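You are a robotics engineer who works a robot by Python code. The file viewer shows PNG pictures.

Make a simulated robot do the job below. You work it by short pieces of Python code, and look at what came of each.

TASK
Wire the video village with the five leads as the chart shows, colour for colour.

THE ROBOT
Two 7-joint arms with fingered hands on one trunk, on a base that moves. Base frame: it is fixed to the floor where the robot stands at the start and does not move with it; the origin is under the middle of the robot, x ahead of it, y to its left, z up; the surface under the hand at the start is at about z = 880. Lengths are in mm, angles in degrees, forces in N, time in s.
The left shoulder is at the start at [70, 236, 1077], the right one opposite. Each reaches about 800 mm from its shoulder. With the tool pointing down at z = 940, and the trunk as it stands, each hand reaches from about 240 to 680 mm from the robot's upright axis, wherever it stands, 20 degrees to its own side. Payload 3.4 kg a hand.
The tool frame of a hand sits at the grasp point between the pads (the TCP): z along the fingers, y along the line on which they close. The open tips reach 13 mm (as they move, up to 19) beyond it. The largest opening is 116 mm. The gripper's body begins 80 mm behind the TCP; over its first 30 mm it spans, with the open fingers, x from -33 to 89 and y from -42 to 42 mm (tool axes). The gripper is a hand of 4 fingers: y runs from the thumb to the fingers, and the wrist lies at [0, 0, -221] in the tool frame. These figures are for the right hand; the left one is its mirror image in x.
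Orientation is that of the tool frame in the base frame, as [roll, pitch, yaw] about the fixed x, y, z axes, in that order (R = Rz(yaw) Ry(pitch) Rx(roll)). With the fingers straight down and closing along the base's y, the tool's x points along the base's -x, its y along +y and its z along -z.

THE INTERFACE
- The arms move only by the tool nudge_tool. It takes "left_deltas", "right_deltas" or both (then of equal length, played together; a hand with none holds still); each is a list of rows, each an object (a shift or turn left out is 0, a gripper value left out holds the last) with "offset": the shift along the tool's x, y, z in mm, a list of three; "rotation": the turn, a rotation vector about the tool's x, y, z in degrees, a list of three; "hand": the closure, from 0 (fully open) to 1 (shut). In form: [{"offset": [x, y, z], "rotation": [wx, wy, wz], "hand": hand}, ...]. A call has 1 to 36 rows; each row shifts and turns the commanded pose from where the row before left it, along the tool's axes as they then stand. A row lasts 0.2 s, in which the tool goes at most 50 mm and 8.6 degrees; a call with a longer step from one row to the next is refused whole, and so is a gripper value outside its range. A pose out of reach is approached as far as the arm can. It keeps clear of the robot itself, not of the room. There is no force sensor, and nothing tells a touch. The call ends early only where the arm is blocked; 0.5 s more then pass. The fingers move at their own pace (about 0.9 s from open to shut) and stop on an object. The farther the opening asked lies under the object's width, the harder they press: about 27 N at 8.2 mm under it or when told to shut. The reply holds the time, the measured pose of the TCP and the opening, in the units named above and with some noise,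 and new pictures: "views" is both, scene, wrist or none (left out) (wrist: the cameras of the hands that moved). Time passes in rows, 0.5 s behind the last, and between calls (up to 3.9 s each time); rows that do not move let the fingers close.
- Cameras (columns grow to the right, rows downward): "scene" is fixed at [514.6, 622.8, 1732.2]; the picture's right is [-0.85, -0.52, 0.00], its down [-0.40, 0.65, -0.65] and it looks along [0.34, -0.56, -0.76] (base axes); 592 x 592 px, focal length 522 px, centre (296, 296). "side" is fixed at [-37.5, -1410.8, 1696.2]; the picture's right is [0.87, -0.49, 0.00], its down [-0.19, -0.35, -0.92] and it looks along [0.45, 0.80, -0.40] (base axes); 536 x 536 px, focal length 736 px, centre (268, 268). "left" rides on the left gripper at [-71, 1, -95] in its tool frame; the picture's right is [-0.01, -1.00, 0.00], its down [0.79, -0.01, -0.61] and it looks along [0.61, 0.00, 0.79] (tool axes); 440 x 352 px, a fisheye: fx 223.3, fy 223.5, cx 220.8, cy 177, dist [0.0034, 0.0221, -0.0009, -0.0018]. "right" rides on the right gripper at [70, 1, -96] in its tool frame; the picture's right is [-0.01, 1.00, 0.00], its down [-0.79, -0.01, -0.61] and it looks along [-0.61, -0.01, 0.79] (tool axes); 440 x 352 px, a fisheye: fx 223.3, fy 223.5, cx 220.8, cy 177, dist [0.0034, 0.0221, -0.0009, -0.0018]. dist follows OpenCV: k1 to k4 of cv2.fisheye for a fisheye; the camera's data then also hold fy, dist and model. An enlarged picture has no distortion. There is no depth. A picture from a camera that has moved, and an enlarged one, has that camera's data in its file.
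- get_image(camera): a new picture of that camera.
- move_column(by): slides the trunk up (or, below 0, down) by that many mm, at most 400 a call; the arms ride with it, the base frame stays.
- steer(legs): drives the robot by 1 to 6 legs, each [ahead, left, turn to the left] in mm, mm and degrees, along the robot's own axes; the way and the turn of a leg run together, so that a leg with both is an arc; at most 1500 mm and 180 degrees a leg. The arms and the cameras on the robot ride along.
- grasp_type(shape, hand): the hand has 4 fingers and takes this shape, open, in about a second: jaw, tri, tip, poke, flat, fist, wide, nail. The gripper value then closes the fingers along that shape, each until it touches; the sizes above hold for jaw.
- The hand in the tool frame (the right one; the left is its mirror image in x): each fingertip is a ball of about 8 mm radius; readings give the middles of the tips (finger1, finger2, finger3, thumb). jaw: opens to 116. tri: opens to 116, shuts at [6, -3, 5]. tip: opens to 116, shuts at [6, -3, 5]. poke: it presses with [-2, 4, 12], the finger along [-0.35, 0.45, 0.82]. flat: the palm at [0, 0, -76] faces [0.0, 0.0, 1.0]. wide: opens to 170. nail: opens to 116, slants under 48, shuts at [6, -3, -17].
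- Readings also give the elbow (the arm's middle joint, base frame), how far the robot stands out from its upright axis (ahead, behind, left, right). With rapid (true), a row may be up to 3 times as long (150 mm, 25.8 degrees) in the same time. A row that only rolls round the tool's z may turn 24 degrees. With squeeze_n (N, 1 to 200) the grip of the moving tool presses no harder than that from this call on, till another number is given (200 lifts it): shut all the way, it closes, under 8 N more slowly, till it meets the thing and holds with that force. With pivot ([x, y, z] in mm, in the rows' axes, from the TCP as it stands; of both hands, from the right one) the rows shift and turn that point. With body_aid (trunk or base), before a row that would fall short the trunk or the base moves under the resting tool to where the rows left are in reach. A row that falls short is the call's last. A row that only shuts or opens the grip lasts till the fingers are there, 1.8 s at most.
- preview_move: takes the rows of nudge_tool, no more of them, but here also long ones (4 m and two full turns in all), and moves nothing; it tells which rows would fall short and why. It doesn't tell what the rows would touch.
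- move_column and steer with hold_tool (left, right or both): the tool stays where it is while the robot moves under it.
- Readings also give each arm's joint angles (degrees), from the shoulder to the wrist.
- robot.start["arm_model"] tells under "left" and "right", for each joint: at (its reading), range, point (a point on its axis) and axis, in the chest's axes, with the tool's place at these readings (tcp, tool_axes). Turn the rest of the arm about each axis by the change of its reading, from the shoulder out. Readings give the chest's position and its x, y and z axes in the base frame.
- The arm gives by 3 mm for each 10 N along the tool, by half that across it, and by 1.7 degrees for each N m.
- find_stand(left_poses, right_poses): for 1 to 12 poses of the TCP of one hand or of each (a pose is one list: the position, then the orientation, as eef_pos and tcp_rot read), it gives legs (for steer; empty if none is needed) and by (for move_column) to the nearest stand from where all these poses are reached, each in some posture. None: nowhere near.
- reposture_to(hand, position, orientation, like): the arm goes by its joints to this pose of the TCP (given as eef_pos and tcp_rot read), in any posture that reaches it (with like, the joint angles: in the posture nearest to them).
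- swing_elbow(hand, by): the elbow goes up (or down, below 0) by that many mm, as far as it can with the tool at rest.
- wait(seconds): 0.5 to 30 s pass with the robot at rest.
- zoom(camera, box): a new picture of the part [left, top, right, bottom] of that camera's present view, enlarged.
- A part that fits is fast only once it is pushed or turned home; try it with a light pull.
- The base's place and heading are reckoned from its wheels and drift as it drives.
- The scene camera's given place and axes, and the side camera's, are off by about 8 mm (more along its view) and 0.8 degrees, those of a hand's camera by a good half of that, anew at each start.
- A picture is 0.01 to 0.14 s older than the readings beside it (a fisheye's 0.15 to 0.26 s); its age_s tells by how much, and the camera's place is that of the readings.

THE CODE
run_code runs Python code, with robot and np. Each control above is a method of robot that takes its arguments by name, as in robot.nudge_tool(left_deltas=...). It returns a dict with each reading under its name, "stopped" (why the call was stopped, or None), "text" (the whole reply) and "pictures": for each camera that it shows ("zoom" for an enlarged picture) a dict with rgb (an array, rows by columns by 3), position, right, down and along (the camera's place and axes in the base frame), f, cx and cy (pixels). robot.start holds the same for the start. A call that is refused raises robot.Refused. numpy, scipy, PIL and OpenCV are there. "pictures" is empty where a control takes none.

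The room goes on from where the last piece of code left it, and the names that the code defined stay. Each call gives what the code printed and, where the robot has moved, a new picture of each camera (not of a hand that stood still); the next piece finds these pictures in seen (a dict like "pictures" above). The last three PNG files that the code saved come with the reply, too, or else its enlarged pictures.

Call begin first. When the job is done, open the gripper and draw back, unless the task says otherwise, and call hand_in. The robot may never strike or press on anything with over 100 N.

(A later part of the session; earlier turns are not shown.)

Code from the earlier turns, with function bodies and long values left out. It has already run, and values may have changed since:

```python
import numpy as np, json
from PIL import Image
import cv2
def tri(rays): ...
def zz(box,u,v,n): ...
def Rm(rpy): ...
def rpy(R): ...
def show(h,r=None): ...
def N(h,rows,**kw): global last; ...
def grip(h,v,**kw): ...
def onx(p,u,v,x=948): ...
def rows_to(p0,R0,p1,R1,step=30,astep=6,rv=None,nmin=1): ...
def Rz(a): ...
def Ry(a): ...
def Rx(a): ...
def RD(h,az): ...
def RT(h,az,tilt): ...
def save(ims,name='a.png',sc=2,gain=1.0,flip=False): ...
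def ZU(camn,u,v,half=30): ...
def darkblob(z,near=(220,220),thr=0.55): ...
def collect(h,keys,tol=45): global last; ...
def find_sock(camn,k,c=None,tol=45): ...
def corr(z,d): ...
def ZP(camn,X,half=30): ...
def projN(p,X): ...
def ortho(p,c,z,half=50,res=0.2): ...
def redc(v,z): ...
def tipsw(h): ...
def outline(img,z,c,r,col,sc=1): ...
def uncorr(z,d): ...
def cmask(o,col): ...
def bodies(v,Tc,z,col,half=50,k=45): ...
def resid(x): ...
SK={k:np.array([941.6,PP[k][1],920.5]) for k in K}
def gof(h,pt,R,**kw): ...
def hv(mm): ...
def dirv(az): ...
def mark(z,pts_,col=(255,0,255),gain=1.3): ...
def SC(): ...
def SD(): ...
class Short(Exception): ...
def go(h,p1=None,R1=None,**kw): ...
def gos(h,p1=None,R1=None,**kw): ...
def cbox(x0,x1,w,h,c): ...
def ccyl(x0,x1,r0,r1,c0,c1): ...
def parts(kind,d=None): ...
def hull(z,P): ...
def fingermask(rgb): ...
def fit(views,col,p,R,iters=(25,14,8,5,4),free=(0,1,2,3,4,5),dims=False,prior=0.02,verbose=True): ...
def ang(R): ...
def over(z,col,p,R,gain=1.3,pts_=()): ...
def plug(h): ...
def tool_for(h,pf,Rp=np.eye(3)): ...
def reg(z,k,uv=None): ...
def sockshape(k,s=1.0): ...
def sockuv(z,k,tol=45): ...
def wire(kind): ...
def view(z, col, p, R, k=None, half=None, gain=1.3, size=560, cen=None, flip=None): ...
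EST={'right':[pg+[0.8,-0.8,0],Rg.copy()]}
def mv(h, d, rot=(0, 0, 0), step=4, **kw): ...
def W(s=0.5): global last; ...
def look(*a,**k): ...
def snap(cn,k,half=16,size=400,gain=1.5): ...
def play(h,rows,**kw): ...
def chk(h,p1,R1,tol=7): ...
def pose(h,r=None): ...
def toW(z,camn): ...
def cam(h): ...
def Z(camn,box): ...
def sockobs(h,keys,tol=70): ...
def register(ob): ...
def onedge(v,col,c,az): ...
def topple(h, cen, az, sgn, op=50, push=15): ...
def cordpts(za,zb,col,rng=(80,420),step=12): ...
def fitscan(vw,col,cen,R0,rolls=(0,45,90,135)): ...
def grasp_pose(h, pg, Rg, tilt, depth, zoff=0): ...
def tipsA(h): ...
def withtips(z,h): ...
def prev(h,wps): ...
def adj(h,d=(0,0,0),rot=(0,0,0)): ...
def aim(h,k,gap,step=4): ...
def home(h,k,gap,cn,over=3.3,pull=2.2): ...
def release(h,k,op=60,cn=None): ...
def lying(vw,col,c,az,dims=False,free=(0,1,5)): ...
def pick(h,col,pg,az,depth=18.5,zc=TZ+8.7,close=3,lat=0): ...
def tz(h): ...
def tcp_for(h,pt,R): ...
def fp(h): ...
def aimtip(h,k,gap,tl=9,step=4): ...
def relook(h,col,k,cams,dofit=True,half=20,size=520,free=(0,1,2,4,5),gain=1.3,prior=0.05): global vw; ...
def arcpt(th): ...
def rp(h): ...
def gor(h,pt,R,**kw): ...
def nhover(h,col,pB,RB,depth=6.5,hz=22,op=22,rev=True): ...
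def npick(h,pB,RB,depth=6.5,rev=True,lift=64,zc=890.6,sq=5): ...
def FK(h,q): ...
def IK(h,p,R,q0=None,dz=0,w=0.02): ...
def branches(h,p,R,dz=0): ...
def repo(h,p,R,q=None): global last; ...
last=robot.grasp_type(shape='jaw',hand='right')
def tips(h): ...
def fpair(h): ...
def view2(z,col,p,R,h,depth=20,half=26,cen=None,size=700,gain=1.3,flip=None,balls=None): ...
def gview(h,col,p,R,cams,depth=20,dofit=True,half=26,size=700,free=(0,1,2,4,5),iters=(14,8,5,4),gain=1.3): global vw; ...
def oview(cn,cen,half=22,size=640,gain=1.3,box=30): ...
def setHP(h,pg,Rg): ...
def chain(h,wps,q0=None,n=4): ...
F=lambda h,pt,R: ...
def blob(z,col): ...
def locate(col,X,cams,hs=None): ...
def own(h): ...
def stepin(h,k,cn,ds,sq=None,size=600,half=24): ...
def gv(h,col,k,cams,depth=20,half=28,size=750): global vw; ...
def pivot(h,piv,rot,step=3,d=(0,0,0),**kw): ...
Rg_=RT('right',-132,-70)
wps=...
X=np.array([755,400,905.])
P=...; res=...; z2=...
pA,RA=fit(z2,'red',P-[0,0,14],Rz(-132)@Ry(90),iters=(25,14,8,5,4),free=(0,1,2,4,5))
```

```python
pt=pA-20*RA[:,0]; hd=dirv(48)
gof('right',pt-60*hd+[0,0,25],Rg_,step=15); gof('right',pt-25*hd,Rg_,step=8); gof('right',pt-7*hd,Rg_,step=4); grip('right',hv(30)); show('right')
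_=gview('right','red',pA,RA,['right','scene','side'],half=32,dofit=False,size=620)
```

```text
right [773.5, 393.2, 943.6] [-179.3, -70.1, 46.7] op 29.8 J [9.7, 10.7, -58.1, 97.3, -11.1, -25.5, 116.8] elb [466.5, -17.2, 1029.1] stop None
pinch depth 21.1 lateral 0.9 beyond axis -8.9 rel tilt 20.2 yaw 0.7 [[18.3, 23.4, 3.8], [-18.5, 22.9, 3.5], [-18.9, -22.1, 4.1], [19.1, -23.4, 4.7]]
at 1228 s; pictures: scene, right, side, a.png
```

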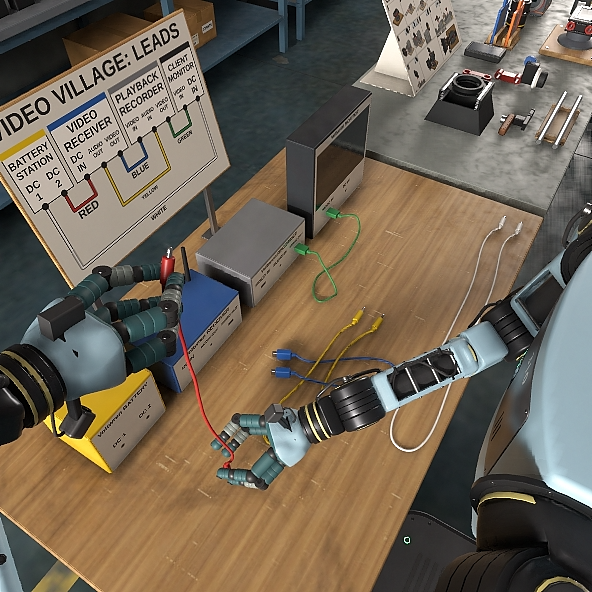

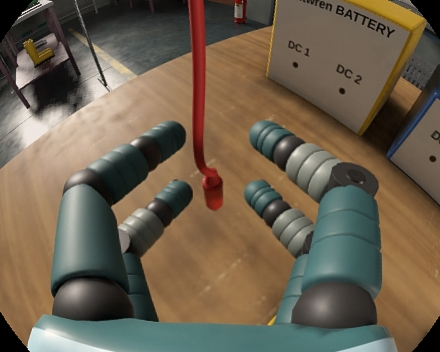

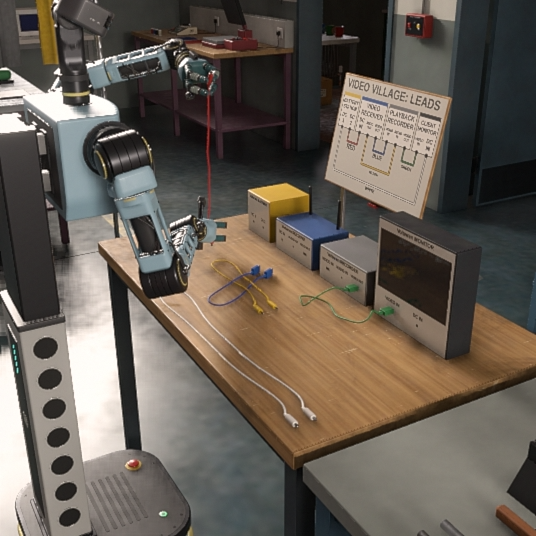

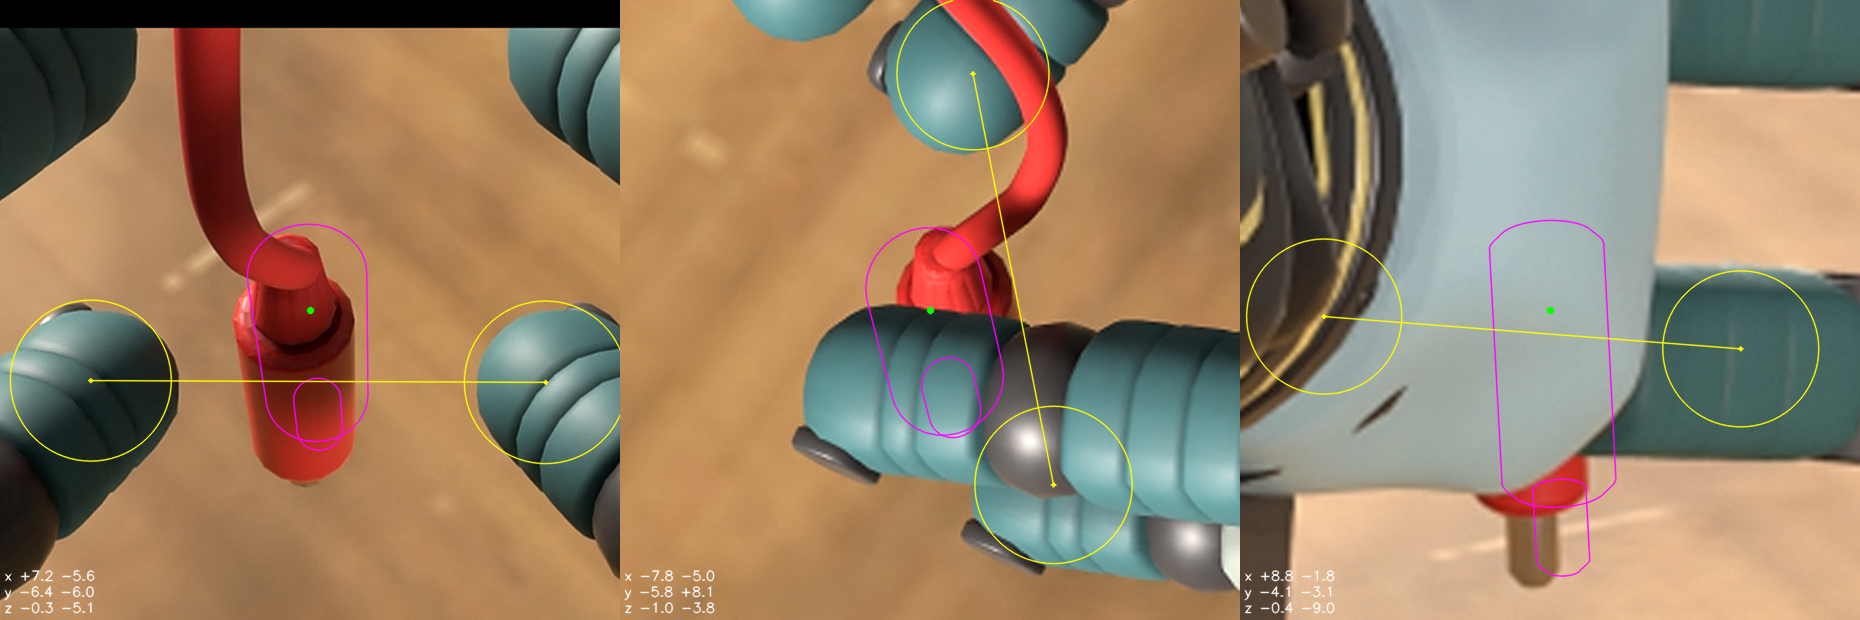

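```python
def track(h,col,n=6,box=(170,135,270,235)):
    out=[]
    for i in range(n):
        z=Z(h,list(box)); out.append(blob(z,col)); 
    out=np.array(out); print(np.round(out,1).tolist()); return out
o=track('right','red')
```

```text
[[197.7, 291.2], [198.6, 290.9], [198.9, 289.5], [198.3, 289.5], [197.8, 289.9], [199.2, 290.3]]
at 1228 s; pictures: 1637_zoom.png, 1638_zoom.png, 1639_zoom.png
```

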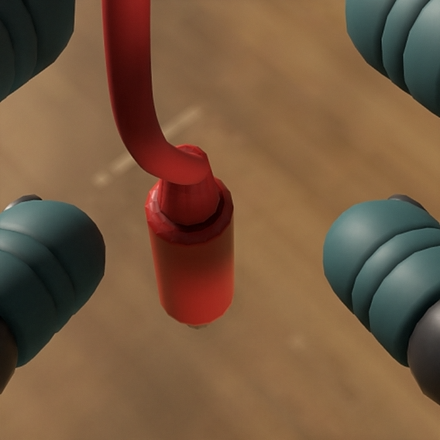

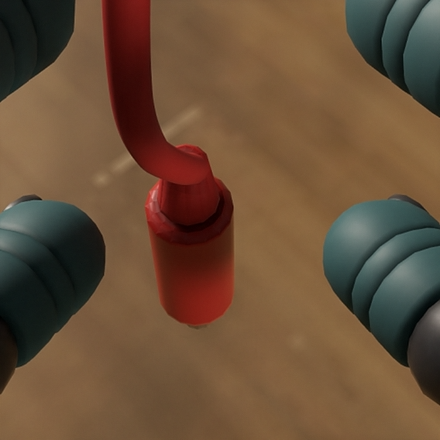

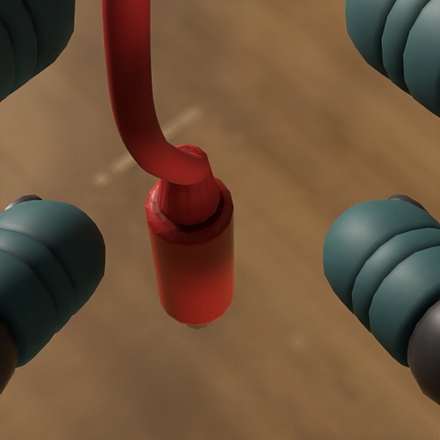

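```python
cl=dirv(138); mv('right',5.3*hd+3.0*cl+[0,0,-1.5],step=2); grip('right',hv(21))
pA=pA+[-3.3,-0.3,-0.4]
_=gview('right','red',pA,RA,['right','scene'],half=26,dofit=False,size=760)
```

```text
moved right [ 0.9  6.6 -0.8] asked [ 1.32  5.95 -1.5 ] rot [-179.3, -70.1, 46.7] op 30.8
pinch depth 19.7 lateral -1.1 beyond axis 0.1 rel tilt 20.2 yaw 0.7 [[18.9, 17.9, 5.0], [-18.9, 18.5, 5.4], [-19.5, -18.2, 4.9], [18.1, -18.0, 4.4]]
at 1231 s; pictures: scene, right, side, a.png
```

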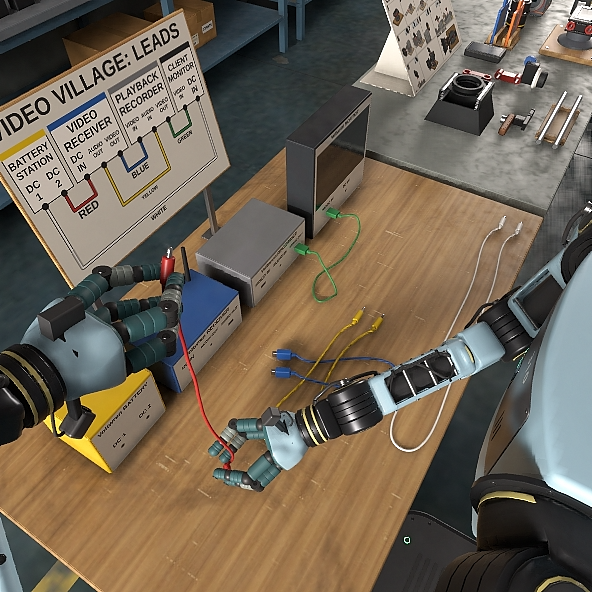

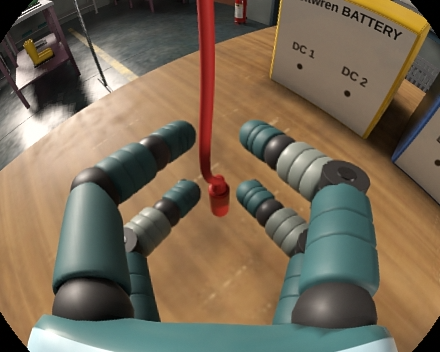

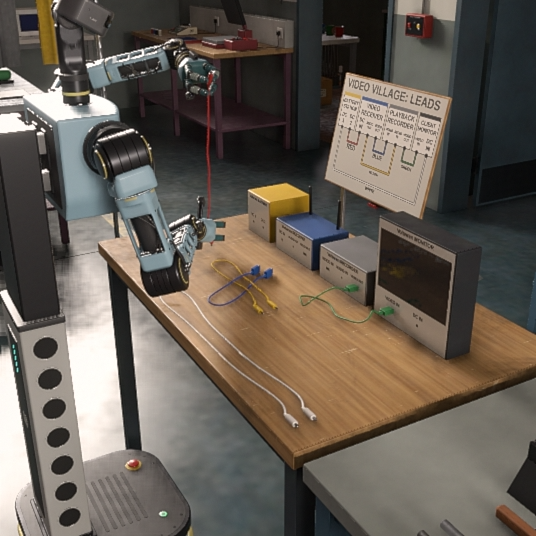

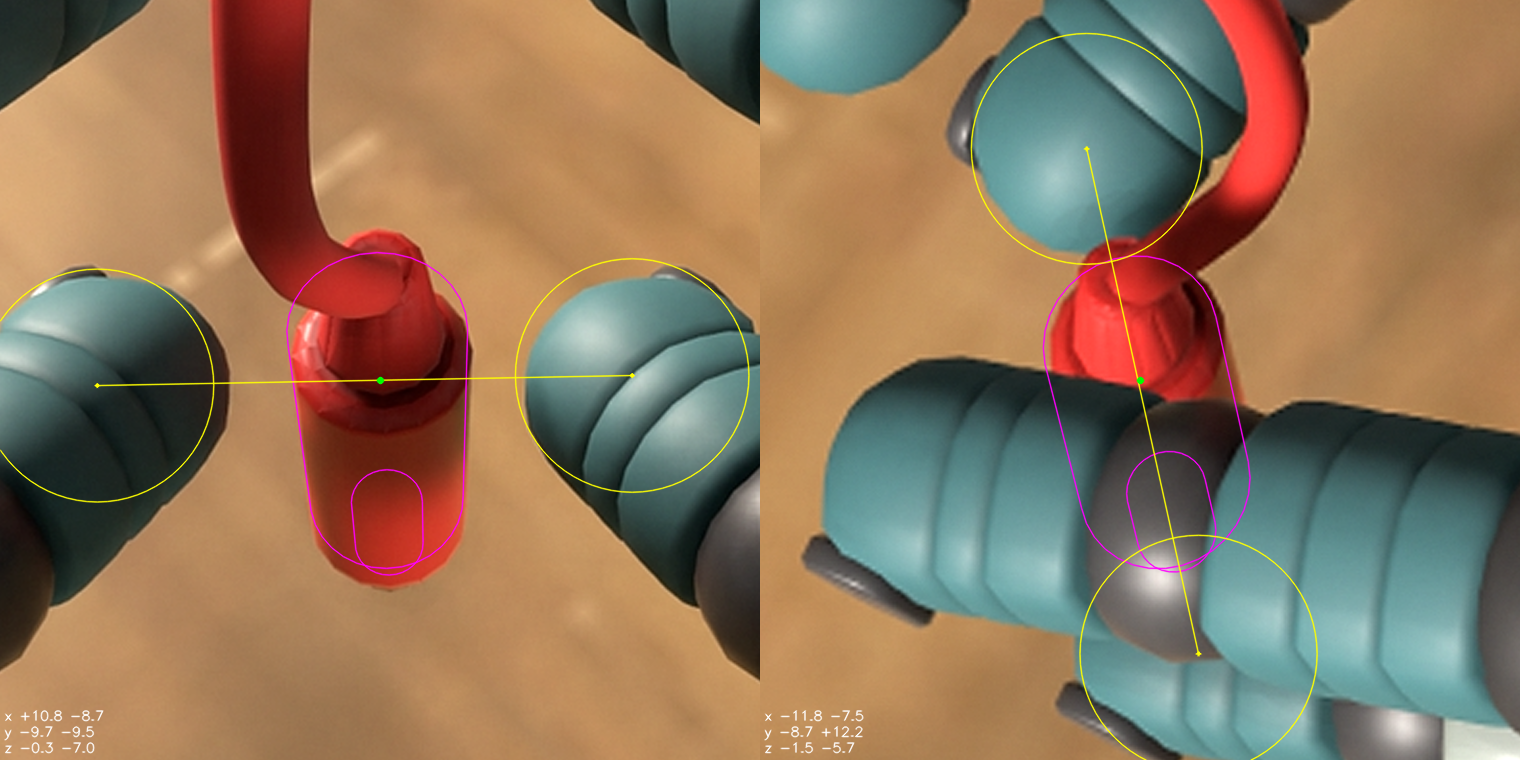

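```python
mv('right',-0.8*hd,step=1)
grip('right',1,squeeze_n=5); W(0.7); a0=own('right'); s0=ZP('scene',pA-20*RA[:,0],22); print(last['right_fingertips'])
W(10); a1=own('right'); print(last['right_fingertips'])
setHP('right',pA,Rz(-132)@Ry(90))
save([a0,a1,s0],'a.png',1.3,gain=1.2)
def flow(a,b,col):
    m=cv2.erode(cmask(a['rgb'],col).astype(np.uint8),np.ones((3,3),np.uint8)); m=cv2.dilate(m,np.ones((9,9),np.uint8)); m[:170]=0
    g=lambda z: cv2.GaussianBlur((z['rgb'][...,0].astype(np.float32)-z['rgb'][...,1]),(0,0),1.5)
    cc,M=cv2.findTransformECC(g(a),g(b),np.eye(2,3,dtype=np.float32),cv2.MOTION_TRANSLATION,(3,100,1e-5),m,1); return M[:,2]
print(flow(a0,a1,'red'),'px (7.6 px/mm)')
```

```text
moved right [-0.4 -1.2 -0.5] asked [-0.54 -0.59  0.  ] rot [-179.3, -70.1, 46.7] op 20.7
[[18.9, 5.1, 4.1], [-18.6, 12.3, 4.8], [-18.8, -11.2, 4.9], [19.2, -5.9, 3.8]]
[[18.9, 5.1, 4.1], [-18.6, 12.3, 4.8], [-18.8, -11.2, 4.9], [19.2, -5.9, 3.8]]
[-36.91   0.9   12.69] [ 0.25 19.9  -0.53]
[-0.03  0.02] px (7.6 px/mm)
at 1244 s; pictures: scene, right, side, a.png
```

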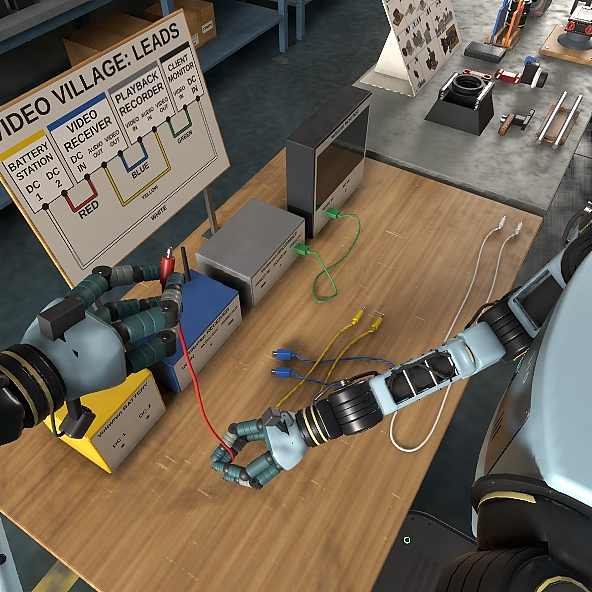

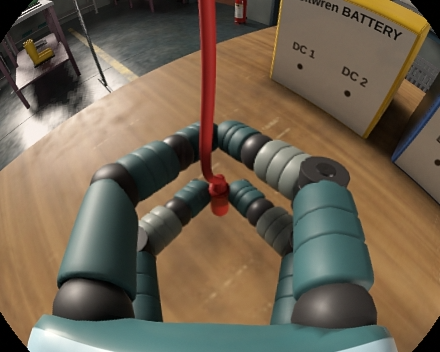

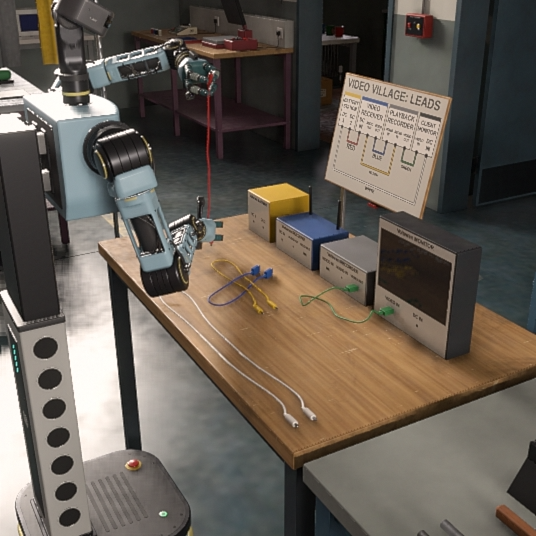

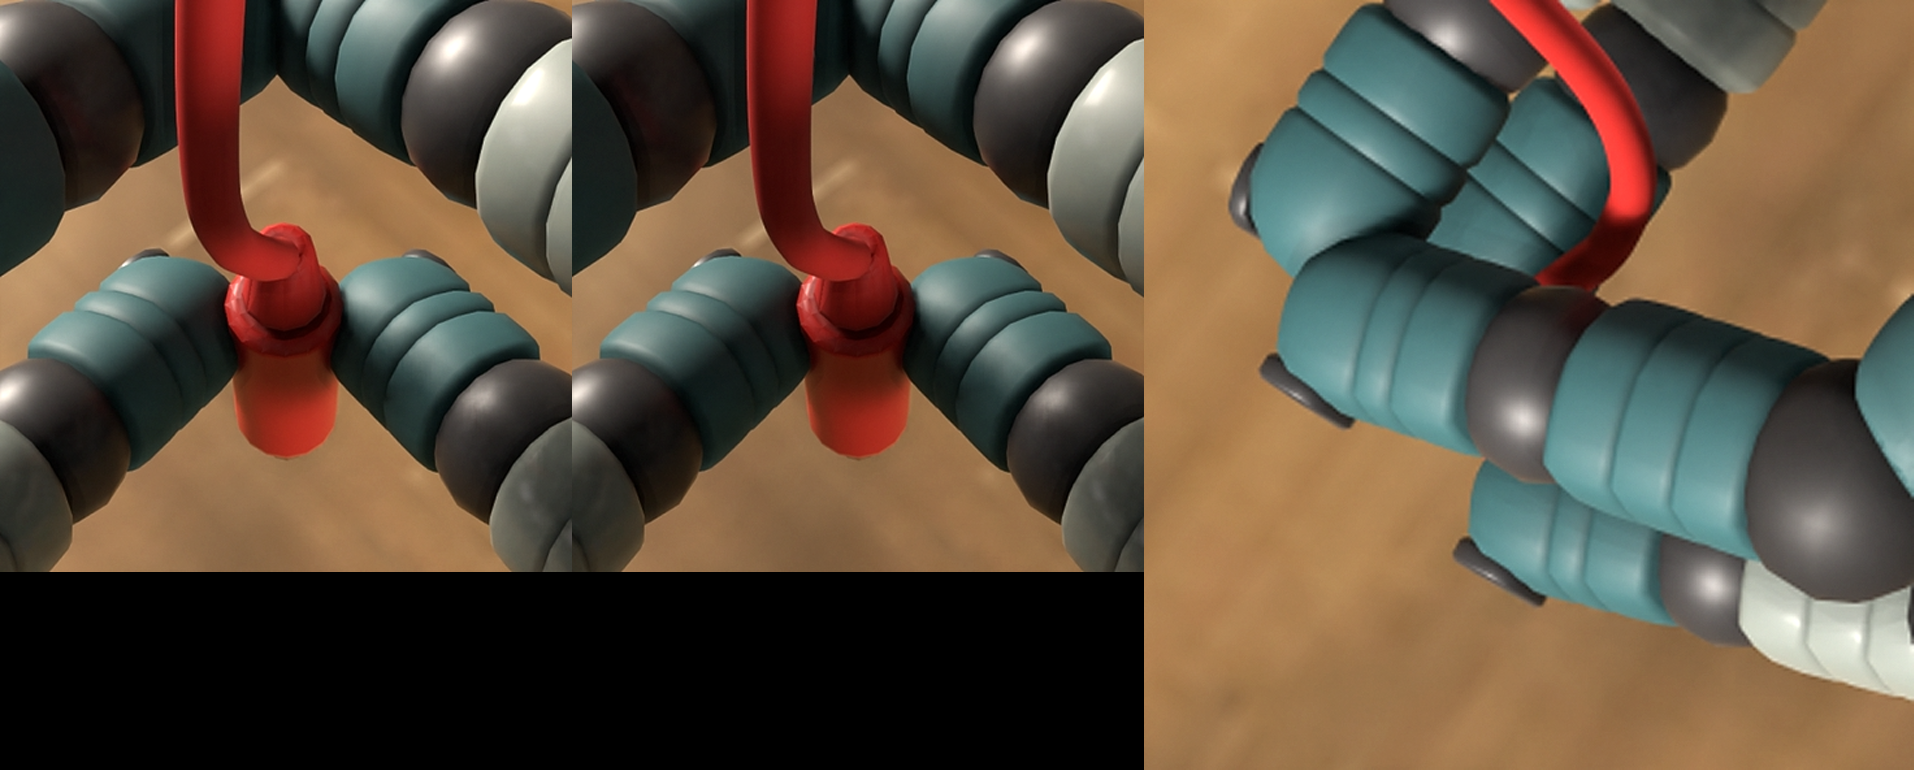

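```python
N('right',[{'offset':[0,0,0]}]*2,squeeze_n=20); W(0.6); b0=own('right'); N('right',[{'offset':[0,0,0.05]},{'offset':[0,0,-0.05]}]*10); b1=own('right'); print(last['right_fingertips'])
N('right',[{'offset':[0,0,0]}]*2,squeeze_n=6); W(0.6); b2=own('right')
print(flow(a1,b0,'red'),flow(b0,b1,'red'),flow(a1,b2,'red'))
save([b0,b1,b2],'a.png',1.1,gain=1.2)
```

```text
[[18.9, 4.6, 3.2], [-19.0, 11.0, 3.6], [-19.4, -9.9, 3.5], [19.5, -5.1, 3.7]]
[1.08 2.88] [ 0.08 -0.06] [1.09 0.11]
at 1251 s; pictures: scene, side, a.png
```

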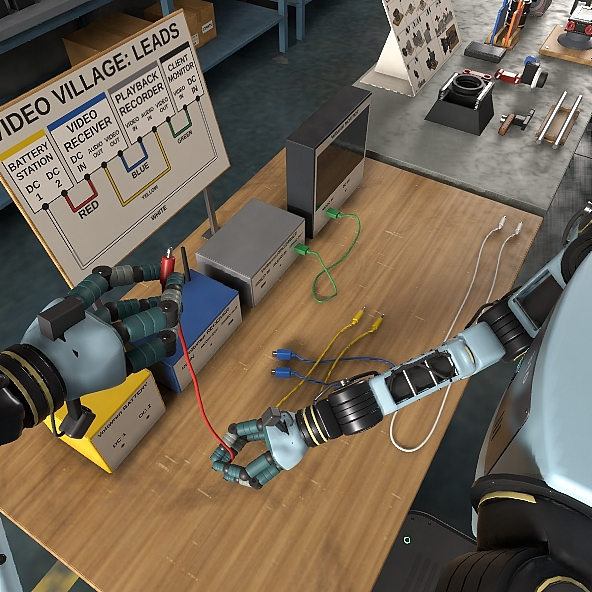

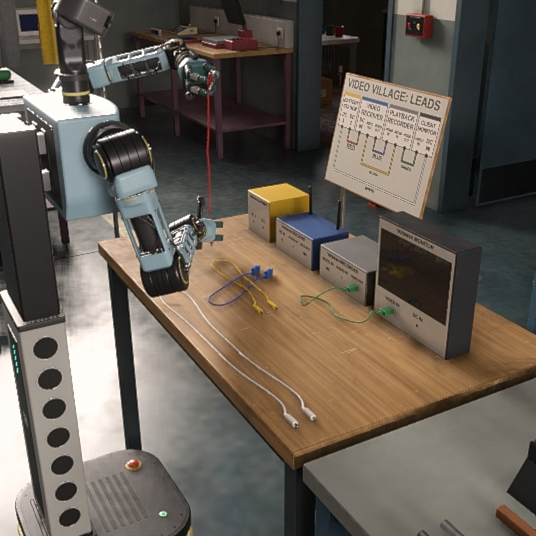

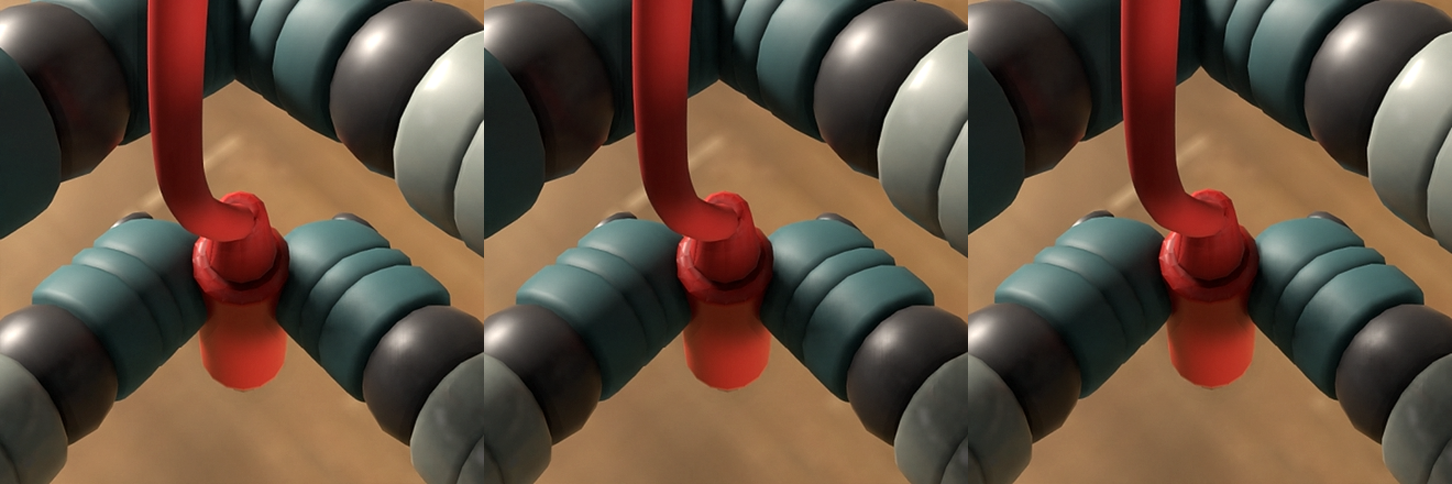

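```python
gof('left',[775,450,1250],RT('left',-90,70),step=15)
gof('right',[785,370,990],RT('right',-122,-58),step=15)
gof('left',[780,520,1100],RT('left',-88,70),step=20)
gof('right',[785,330,1000],RT('right',-105,-20),astep=5)
gof('left',[790,520,1040],RT('left',-88,70),step=20)
gof('right',[795,310,1000],RT('right',-90,0),astep=5)
gof('right',[810,290,990],RT('right',-45,12),astep=5); show('right')
go('right',*tool_for('right',SK['rxDC']-[70,0,-40]),astep=5)
go('right',*tool_for('right',SK['rxDC']-[22,0,0]),step=10); show('right')
go('left',[845,470,1020],RT('left',-82,72),step=15); go('left',[862,410,988],RT('left',-82,72),step=12); show('left')
EST['right']=list(plug('right'))
look('right','red','rxDC',['right','left'],half=26,size=700); c1=own('right'); print(flow(b2,c1,'red'))
```

```text
right [793.6, 303.7, 988.7] [179.6, 11.8, 135.1] op 2.0 J [72.9, -0.7, -87.7, 77.0, 62.5, -94.5, 32.5] elb [668.3, 40.9, 1222.6] stop None
right [881.0, 280.4, 920.4] [179.7, 19.8, 179.4] op 2.0 J [72.3, 4.0, -98.1, 68.7, 56.8, -68.4, -15.4] elb [665.2, 14.5, 1212.7] stop None
left [863.4, 410.7, 989.0] [-179.8, -71.9, -82.0] op 0.1 J [68.5, 51.3, -103.3, 69.1, -3.8, 56.8, -28.1] elb [583.2, 677.1, 1227.0] stop None
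right [0.21 0.45 0.5 ]
left [0.69 0.12 0.92]
est [-22.69  -0.6    0.37] [-0.1 -0.1 -0.2]
[ 1.87 -2.18]
at 1275 s; pictures: scene, right, left, side, a.png
```

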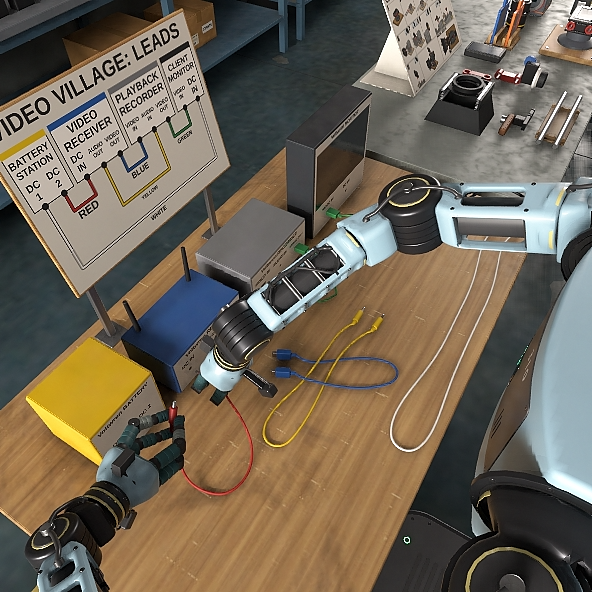

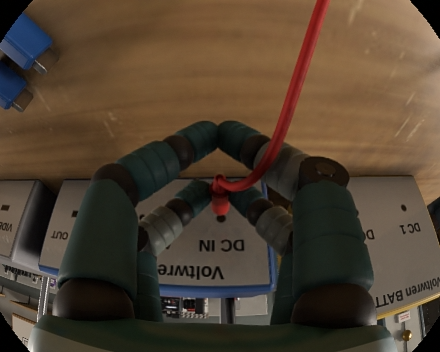

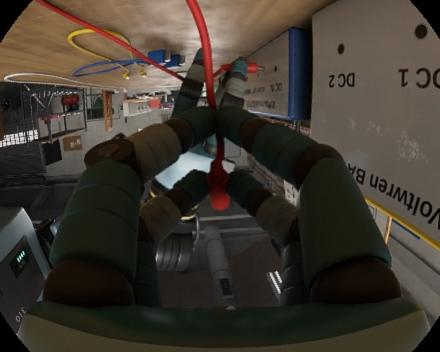

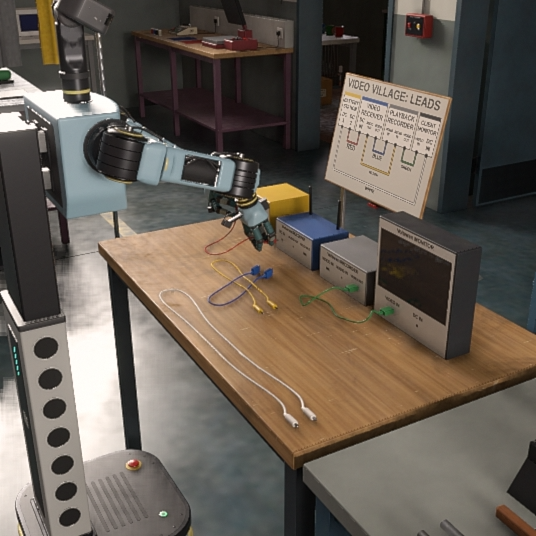

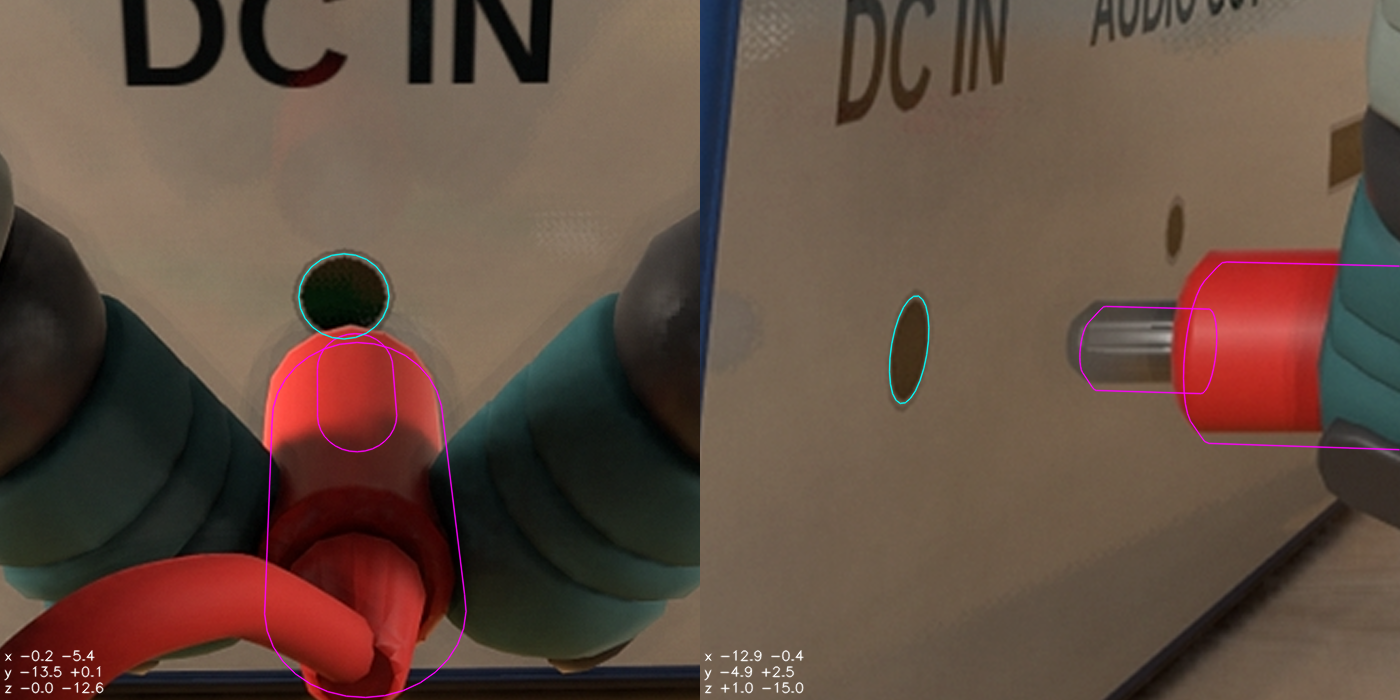

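```python
adj('right',[0.9,0.35,0.75],[0,1.7,-1.0]); aim('right','rxDC',11,step=4)
look('right','red','rxDC',['right','left'],half=18,size=700)
```

```text
moved right [10.8 -0.1 -1.5] asked [10.88 -0.51 -2.38] rot [179.1, 21.7, -179.7] op 2.0
no socket
right None
left [0.74 0.19 0.69]
est [-11.   0.   0.] [ 0.  0. -0.]
at 1276 s; pictures: scene, right, side, a.png
```

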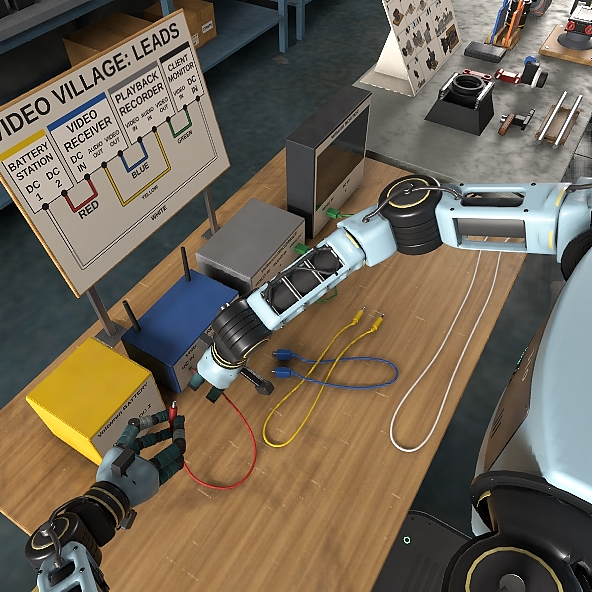

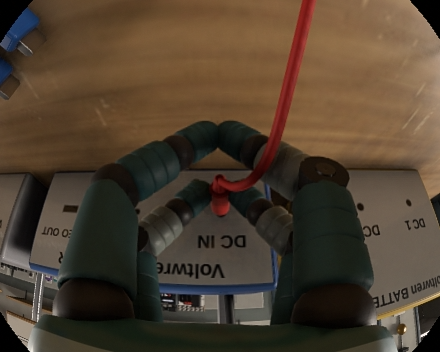

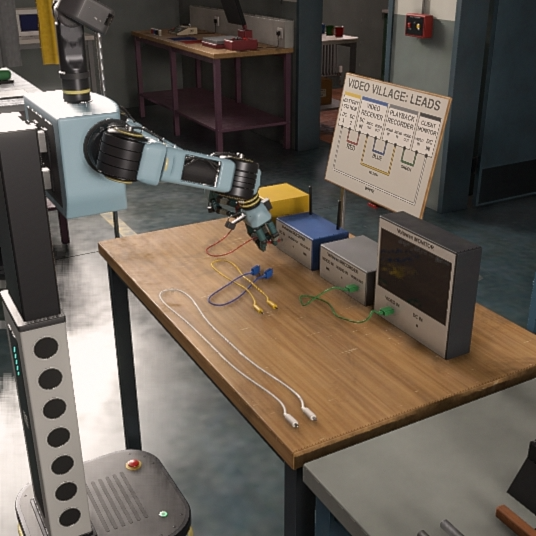

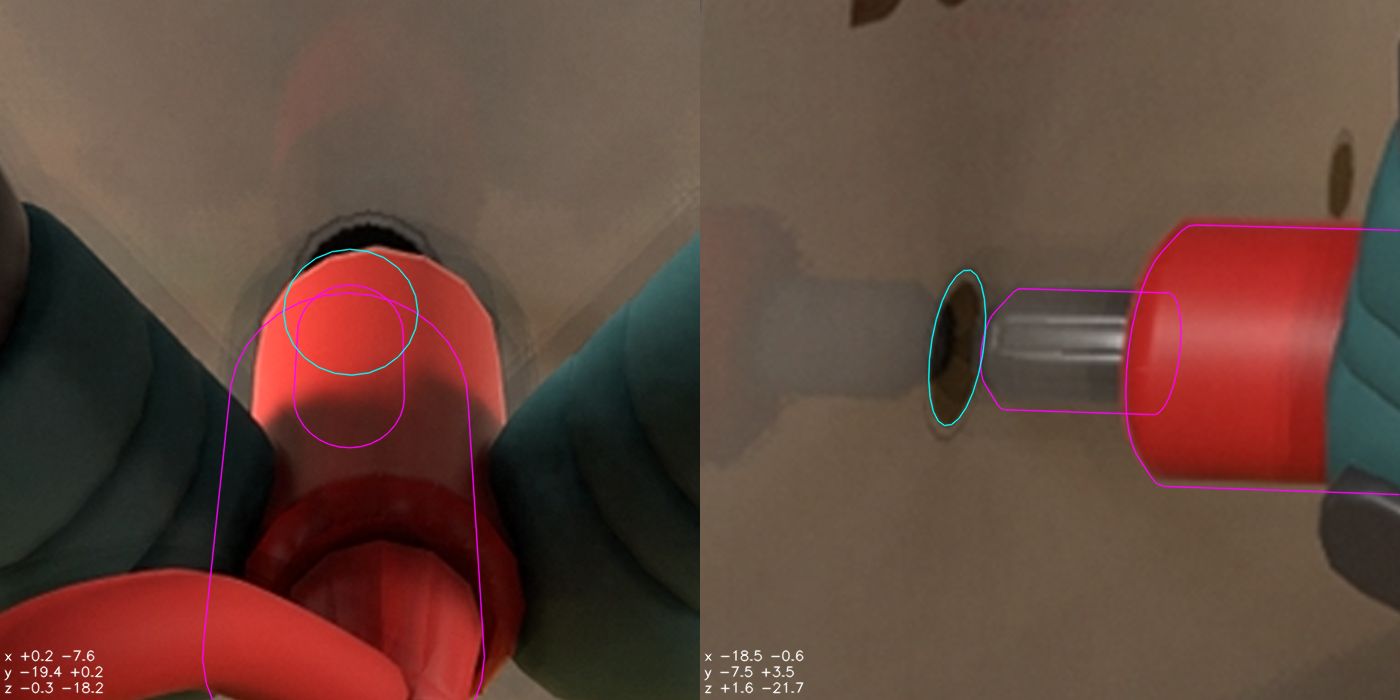

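```python
adj('right',[0,-0.5,0.3],[0,0,0.7]); aim('right','rxDC',9.5,step=2)
stepin('right','rxDC','left',[[3,0,0],[2.5,0,0],[2.5,0,-0.2]],sq=[14,22,22],size=600)
```

```text
moved right [ 2.5 -0.4 -0.8] asked [ 1.49  0.99 -0.3 ] rot [179.1, 21.6, 179.8] op 2.0
moved right [ 1.1  0.6 -0.8] asked [3. 0. 0.] rot [179.1, 21.6, 179.8] op 3.1
moved right [0.9 1.8 0.2] asked [2.5 0.  0. ] rot [179.1, 21.6, 179.7] op 3.1
moved right [ 0.2  1.4 -0.6] asked [ 2.5  0.  -0.2] rot [179.1, 21.6, 179.7] op 3.1
1281.3 [[19.0, 5.2, 2.9], [-18.7, 10.9, 3.1], [-18.9, -10.1, 4.4], [19.0, -3.7, 2.9]]
at 1281 s; pictures: scene, right, side, a.png
```

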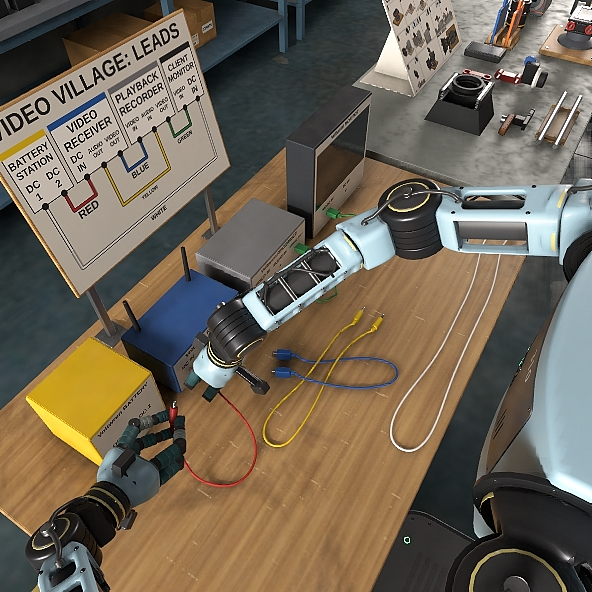

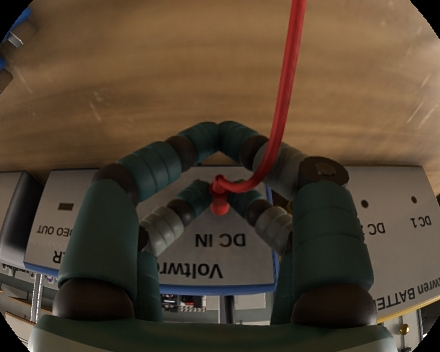

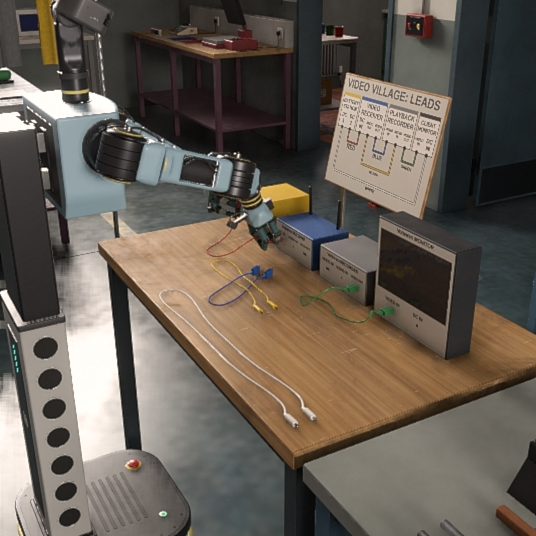

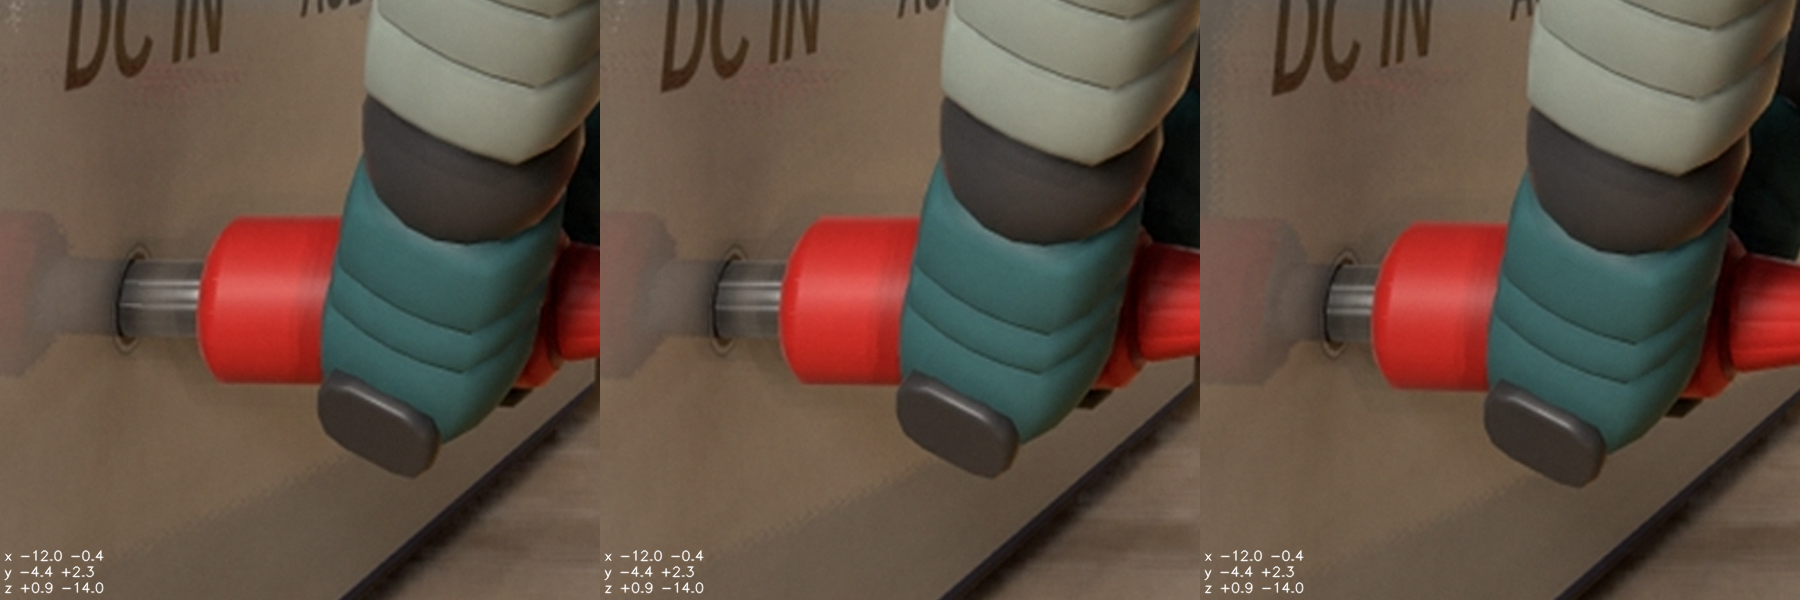

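```python
stepin('right','rxDC','left',[[2.5,-0.5,0],[2.5,-0.3,0],[2.0,0,0]],sq=[26,26,26],size=600); c2=own('right'); save([c1,c2],'b.png',1.3,gain=1.3,flip=True)
```

```text
moved right [ 1.8 -0.7 -1.3] asked [ 2.5 -0.5  0. ] rot [179.1, 21.6, 179.8] op 3.2
moved right [ 3.7 -1.   1.6] asked [ 2.5 -0.3  0. ] rot [179.1, 21.5, 179.8] op 3.2
moved right [ 0.1  0.1 -0.1] asked [2. 0. 0.] rot [179.1, 21.5, 179.8] op 3.2
1285.5 [[19.0, 5.2, 2.9], [-18.7, 10.9, 3.1], [-18.9, -10.1, 4.4], [18.9, -3.6, 2.6]]
at 1286 s; pictures: scene, right, side, a.png, b.png
```

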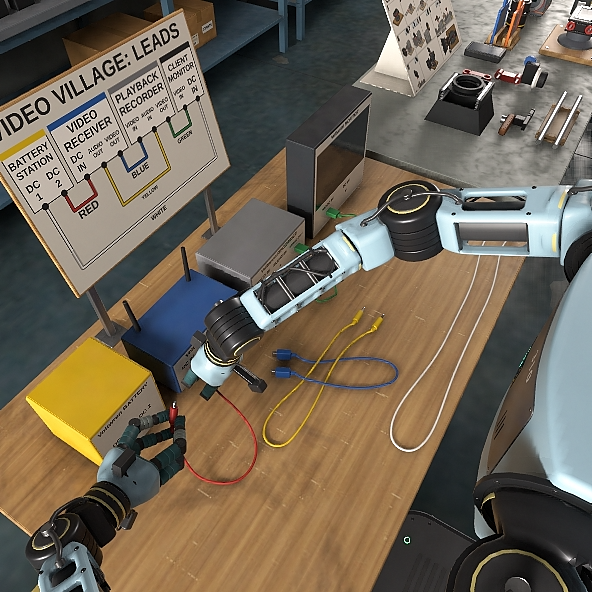

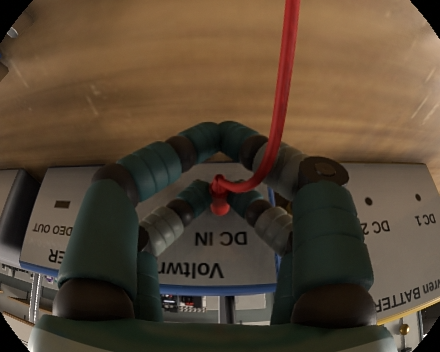

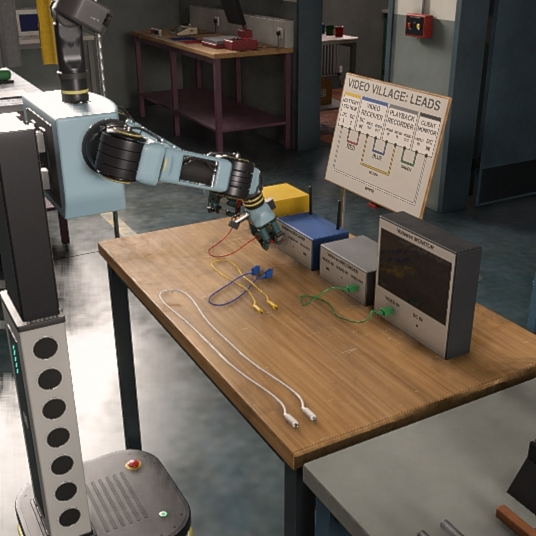

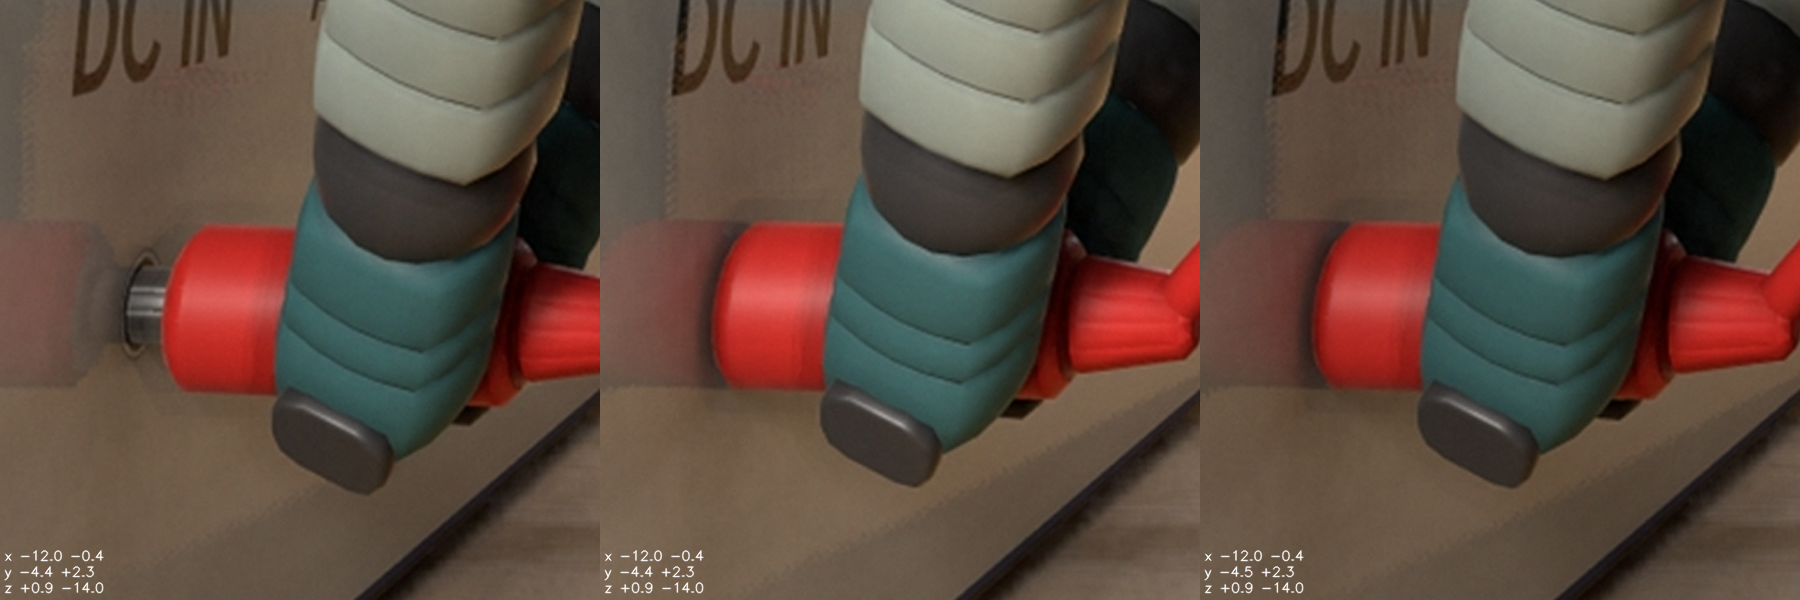

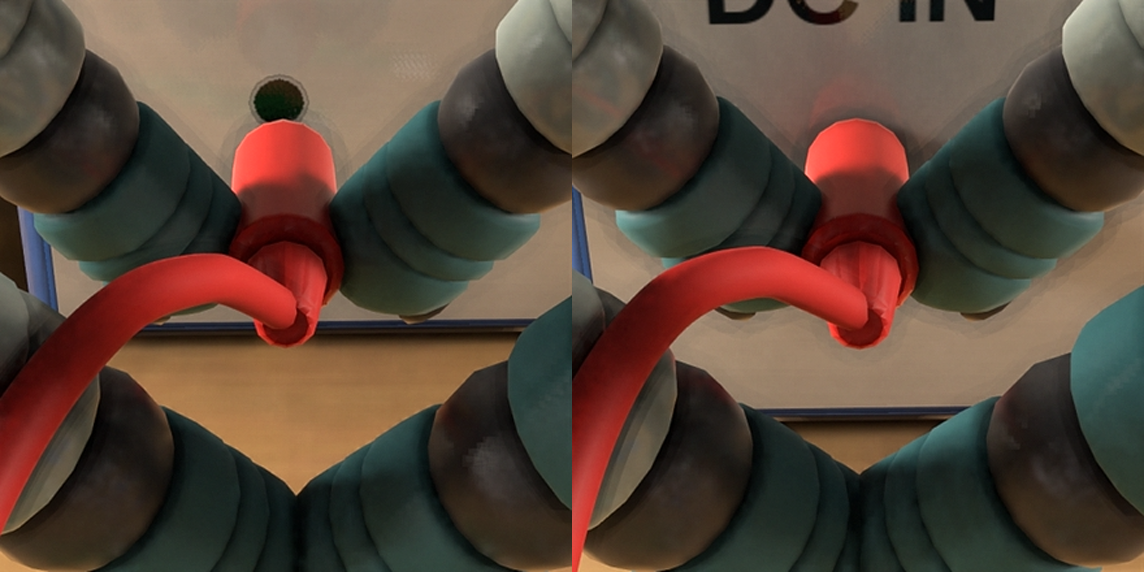

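```python
stepin('right','rxDC','left',[[-5.5,0.6,0.2],[-2.2,0,0],[2.2,0,0]],size=500)
def rel2(h,op=70):
    EST.pop(h,None)
    N(h,[{'hand':hv(w)} for w in (14,20,28,36,46,58,op)]); W(0.6)
    mv(h,[-6,0,20],step=5)
rel2('right',80); W(0.6); save([cam('right')],'b.png',2,flip=True)
```

```text
moved right [-0.7  0.1 -0.1] asked [-5.5  0.6  0.2] rot [179.1, 21.7, 179.7] op 3.2
moved right [-0.5 -0.1  0.1] asked [-2.2  0.   0. ] rot [179.1, 21.7, 179.6] op 3.2
moved right [ 0.3 -0.1  0.1] asked [2.2 0.  0. ] rot [179.1, 21.6, 179.7] op 3.2
1290.3 [[19.0, 5.2, 2.9], [-18.7, 10.9, 3.1], [-18.9, -10.1, 4.4], [18.9, -3.6, 2.6]]
moved right [-5.5  0.8 20. ] asked [-6.  0. 20.] rot [179.1, 21.7, 179.7] op 79.7
at 1297 s; pictures: scene, right, side, a.png, b.png
```

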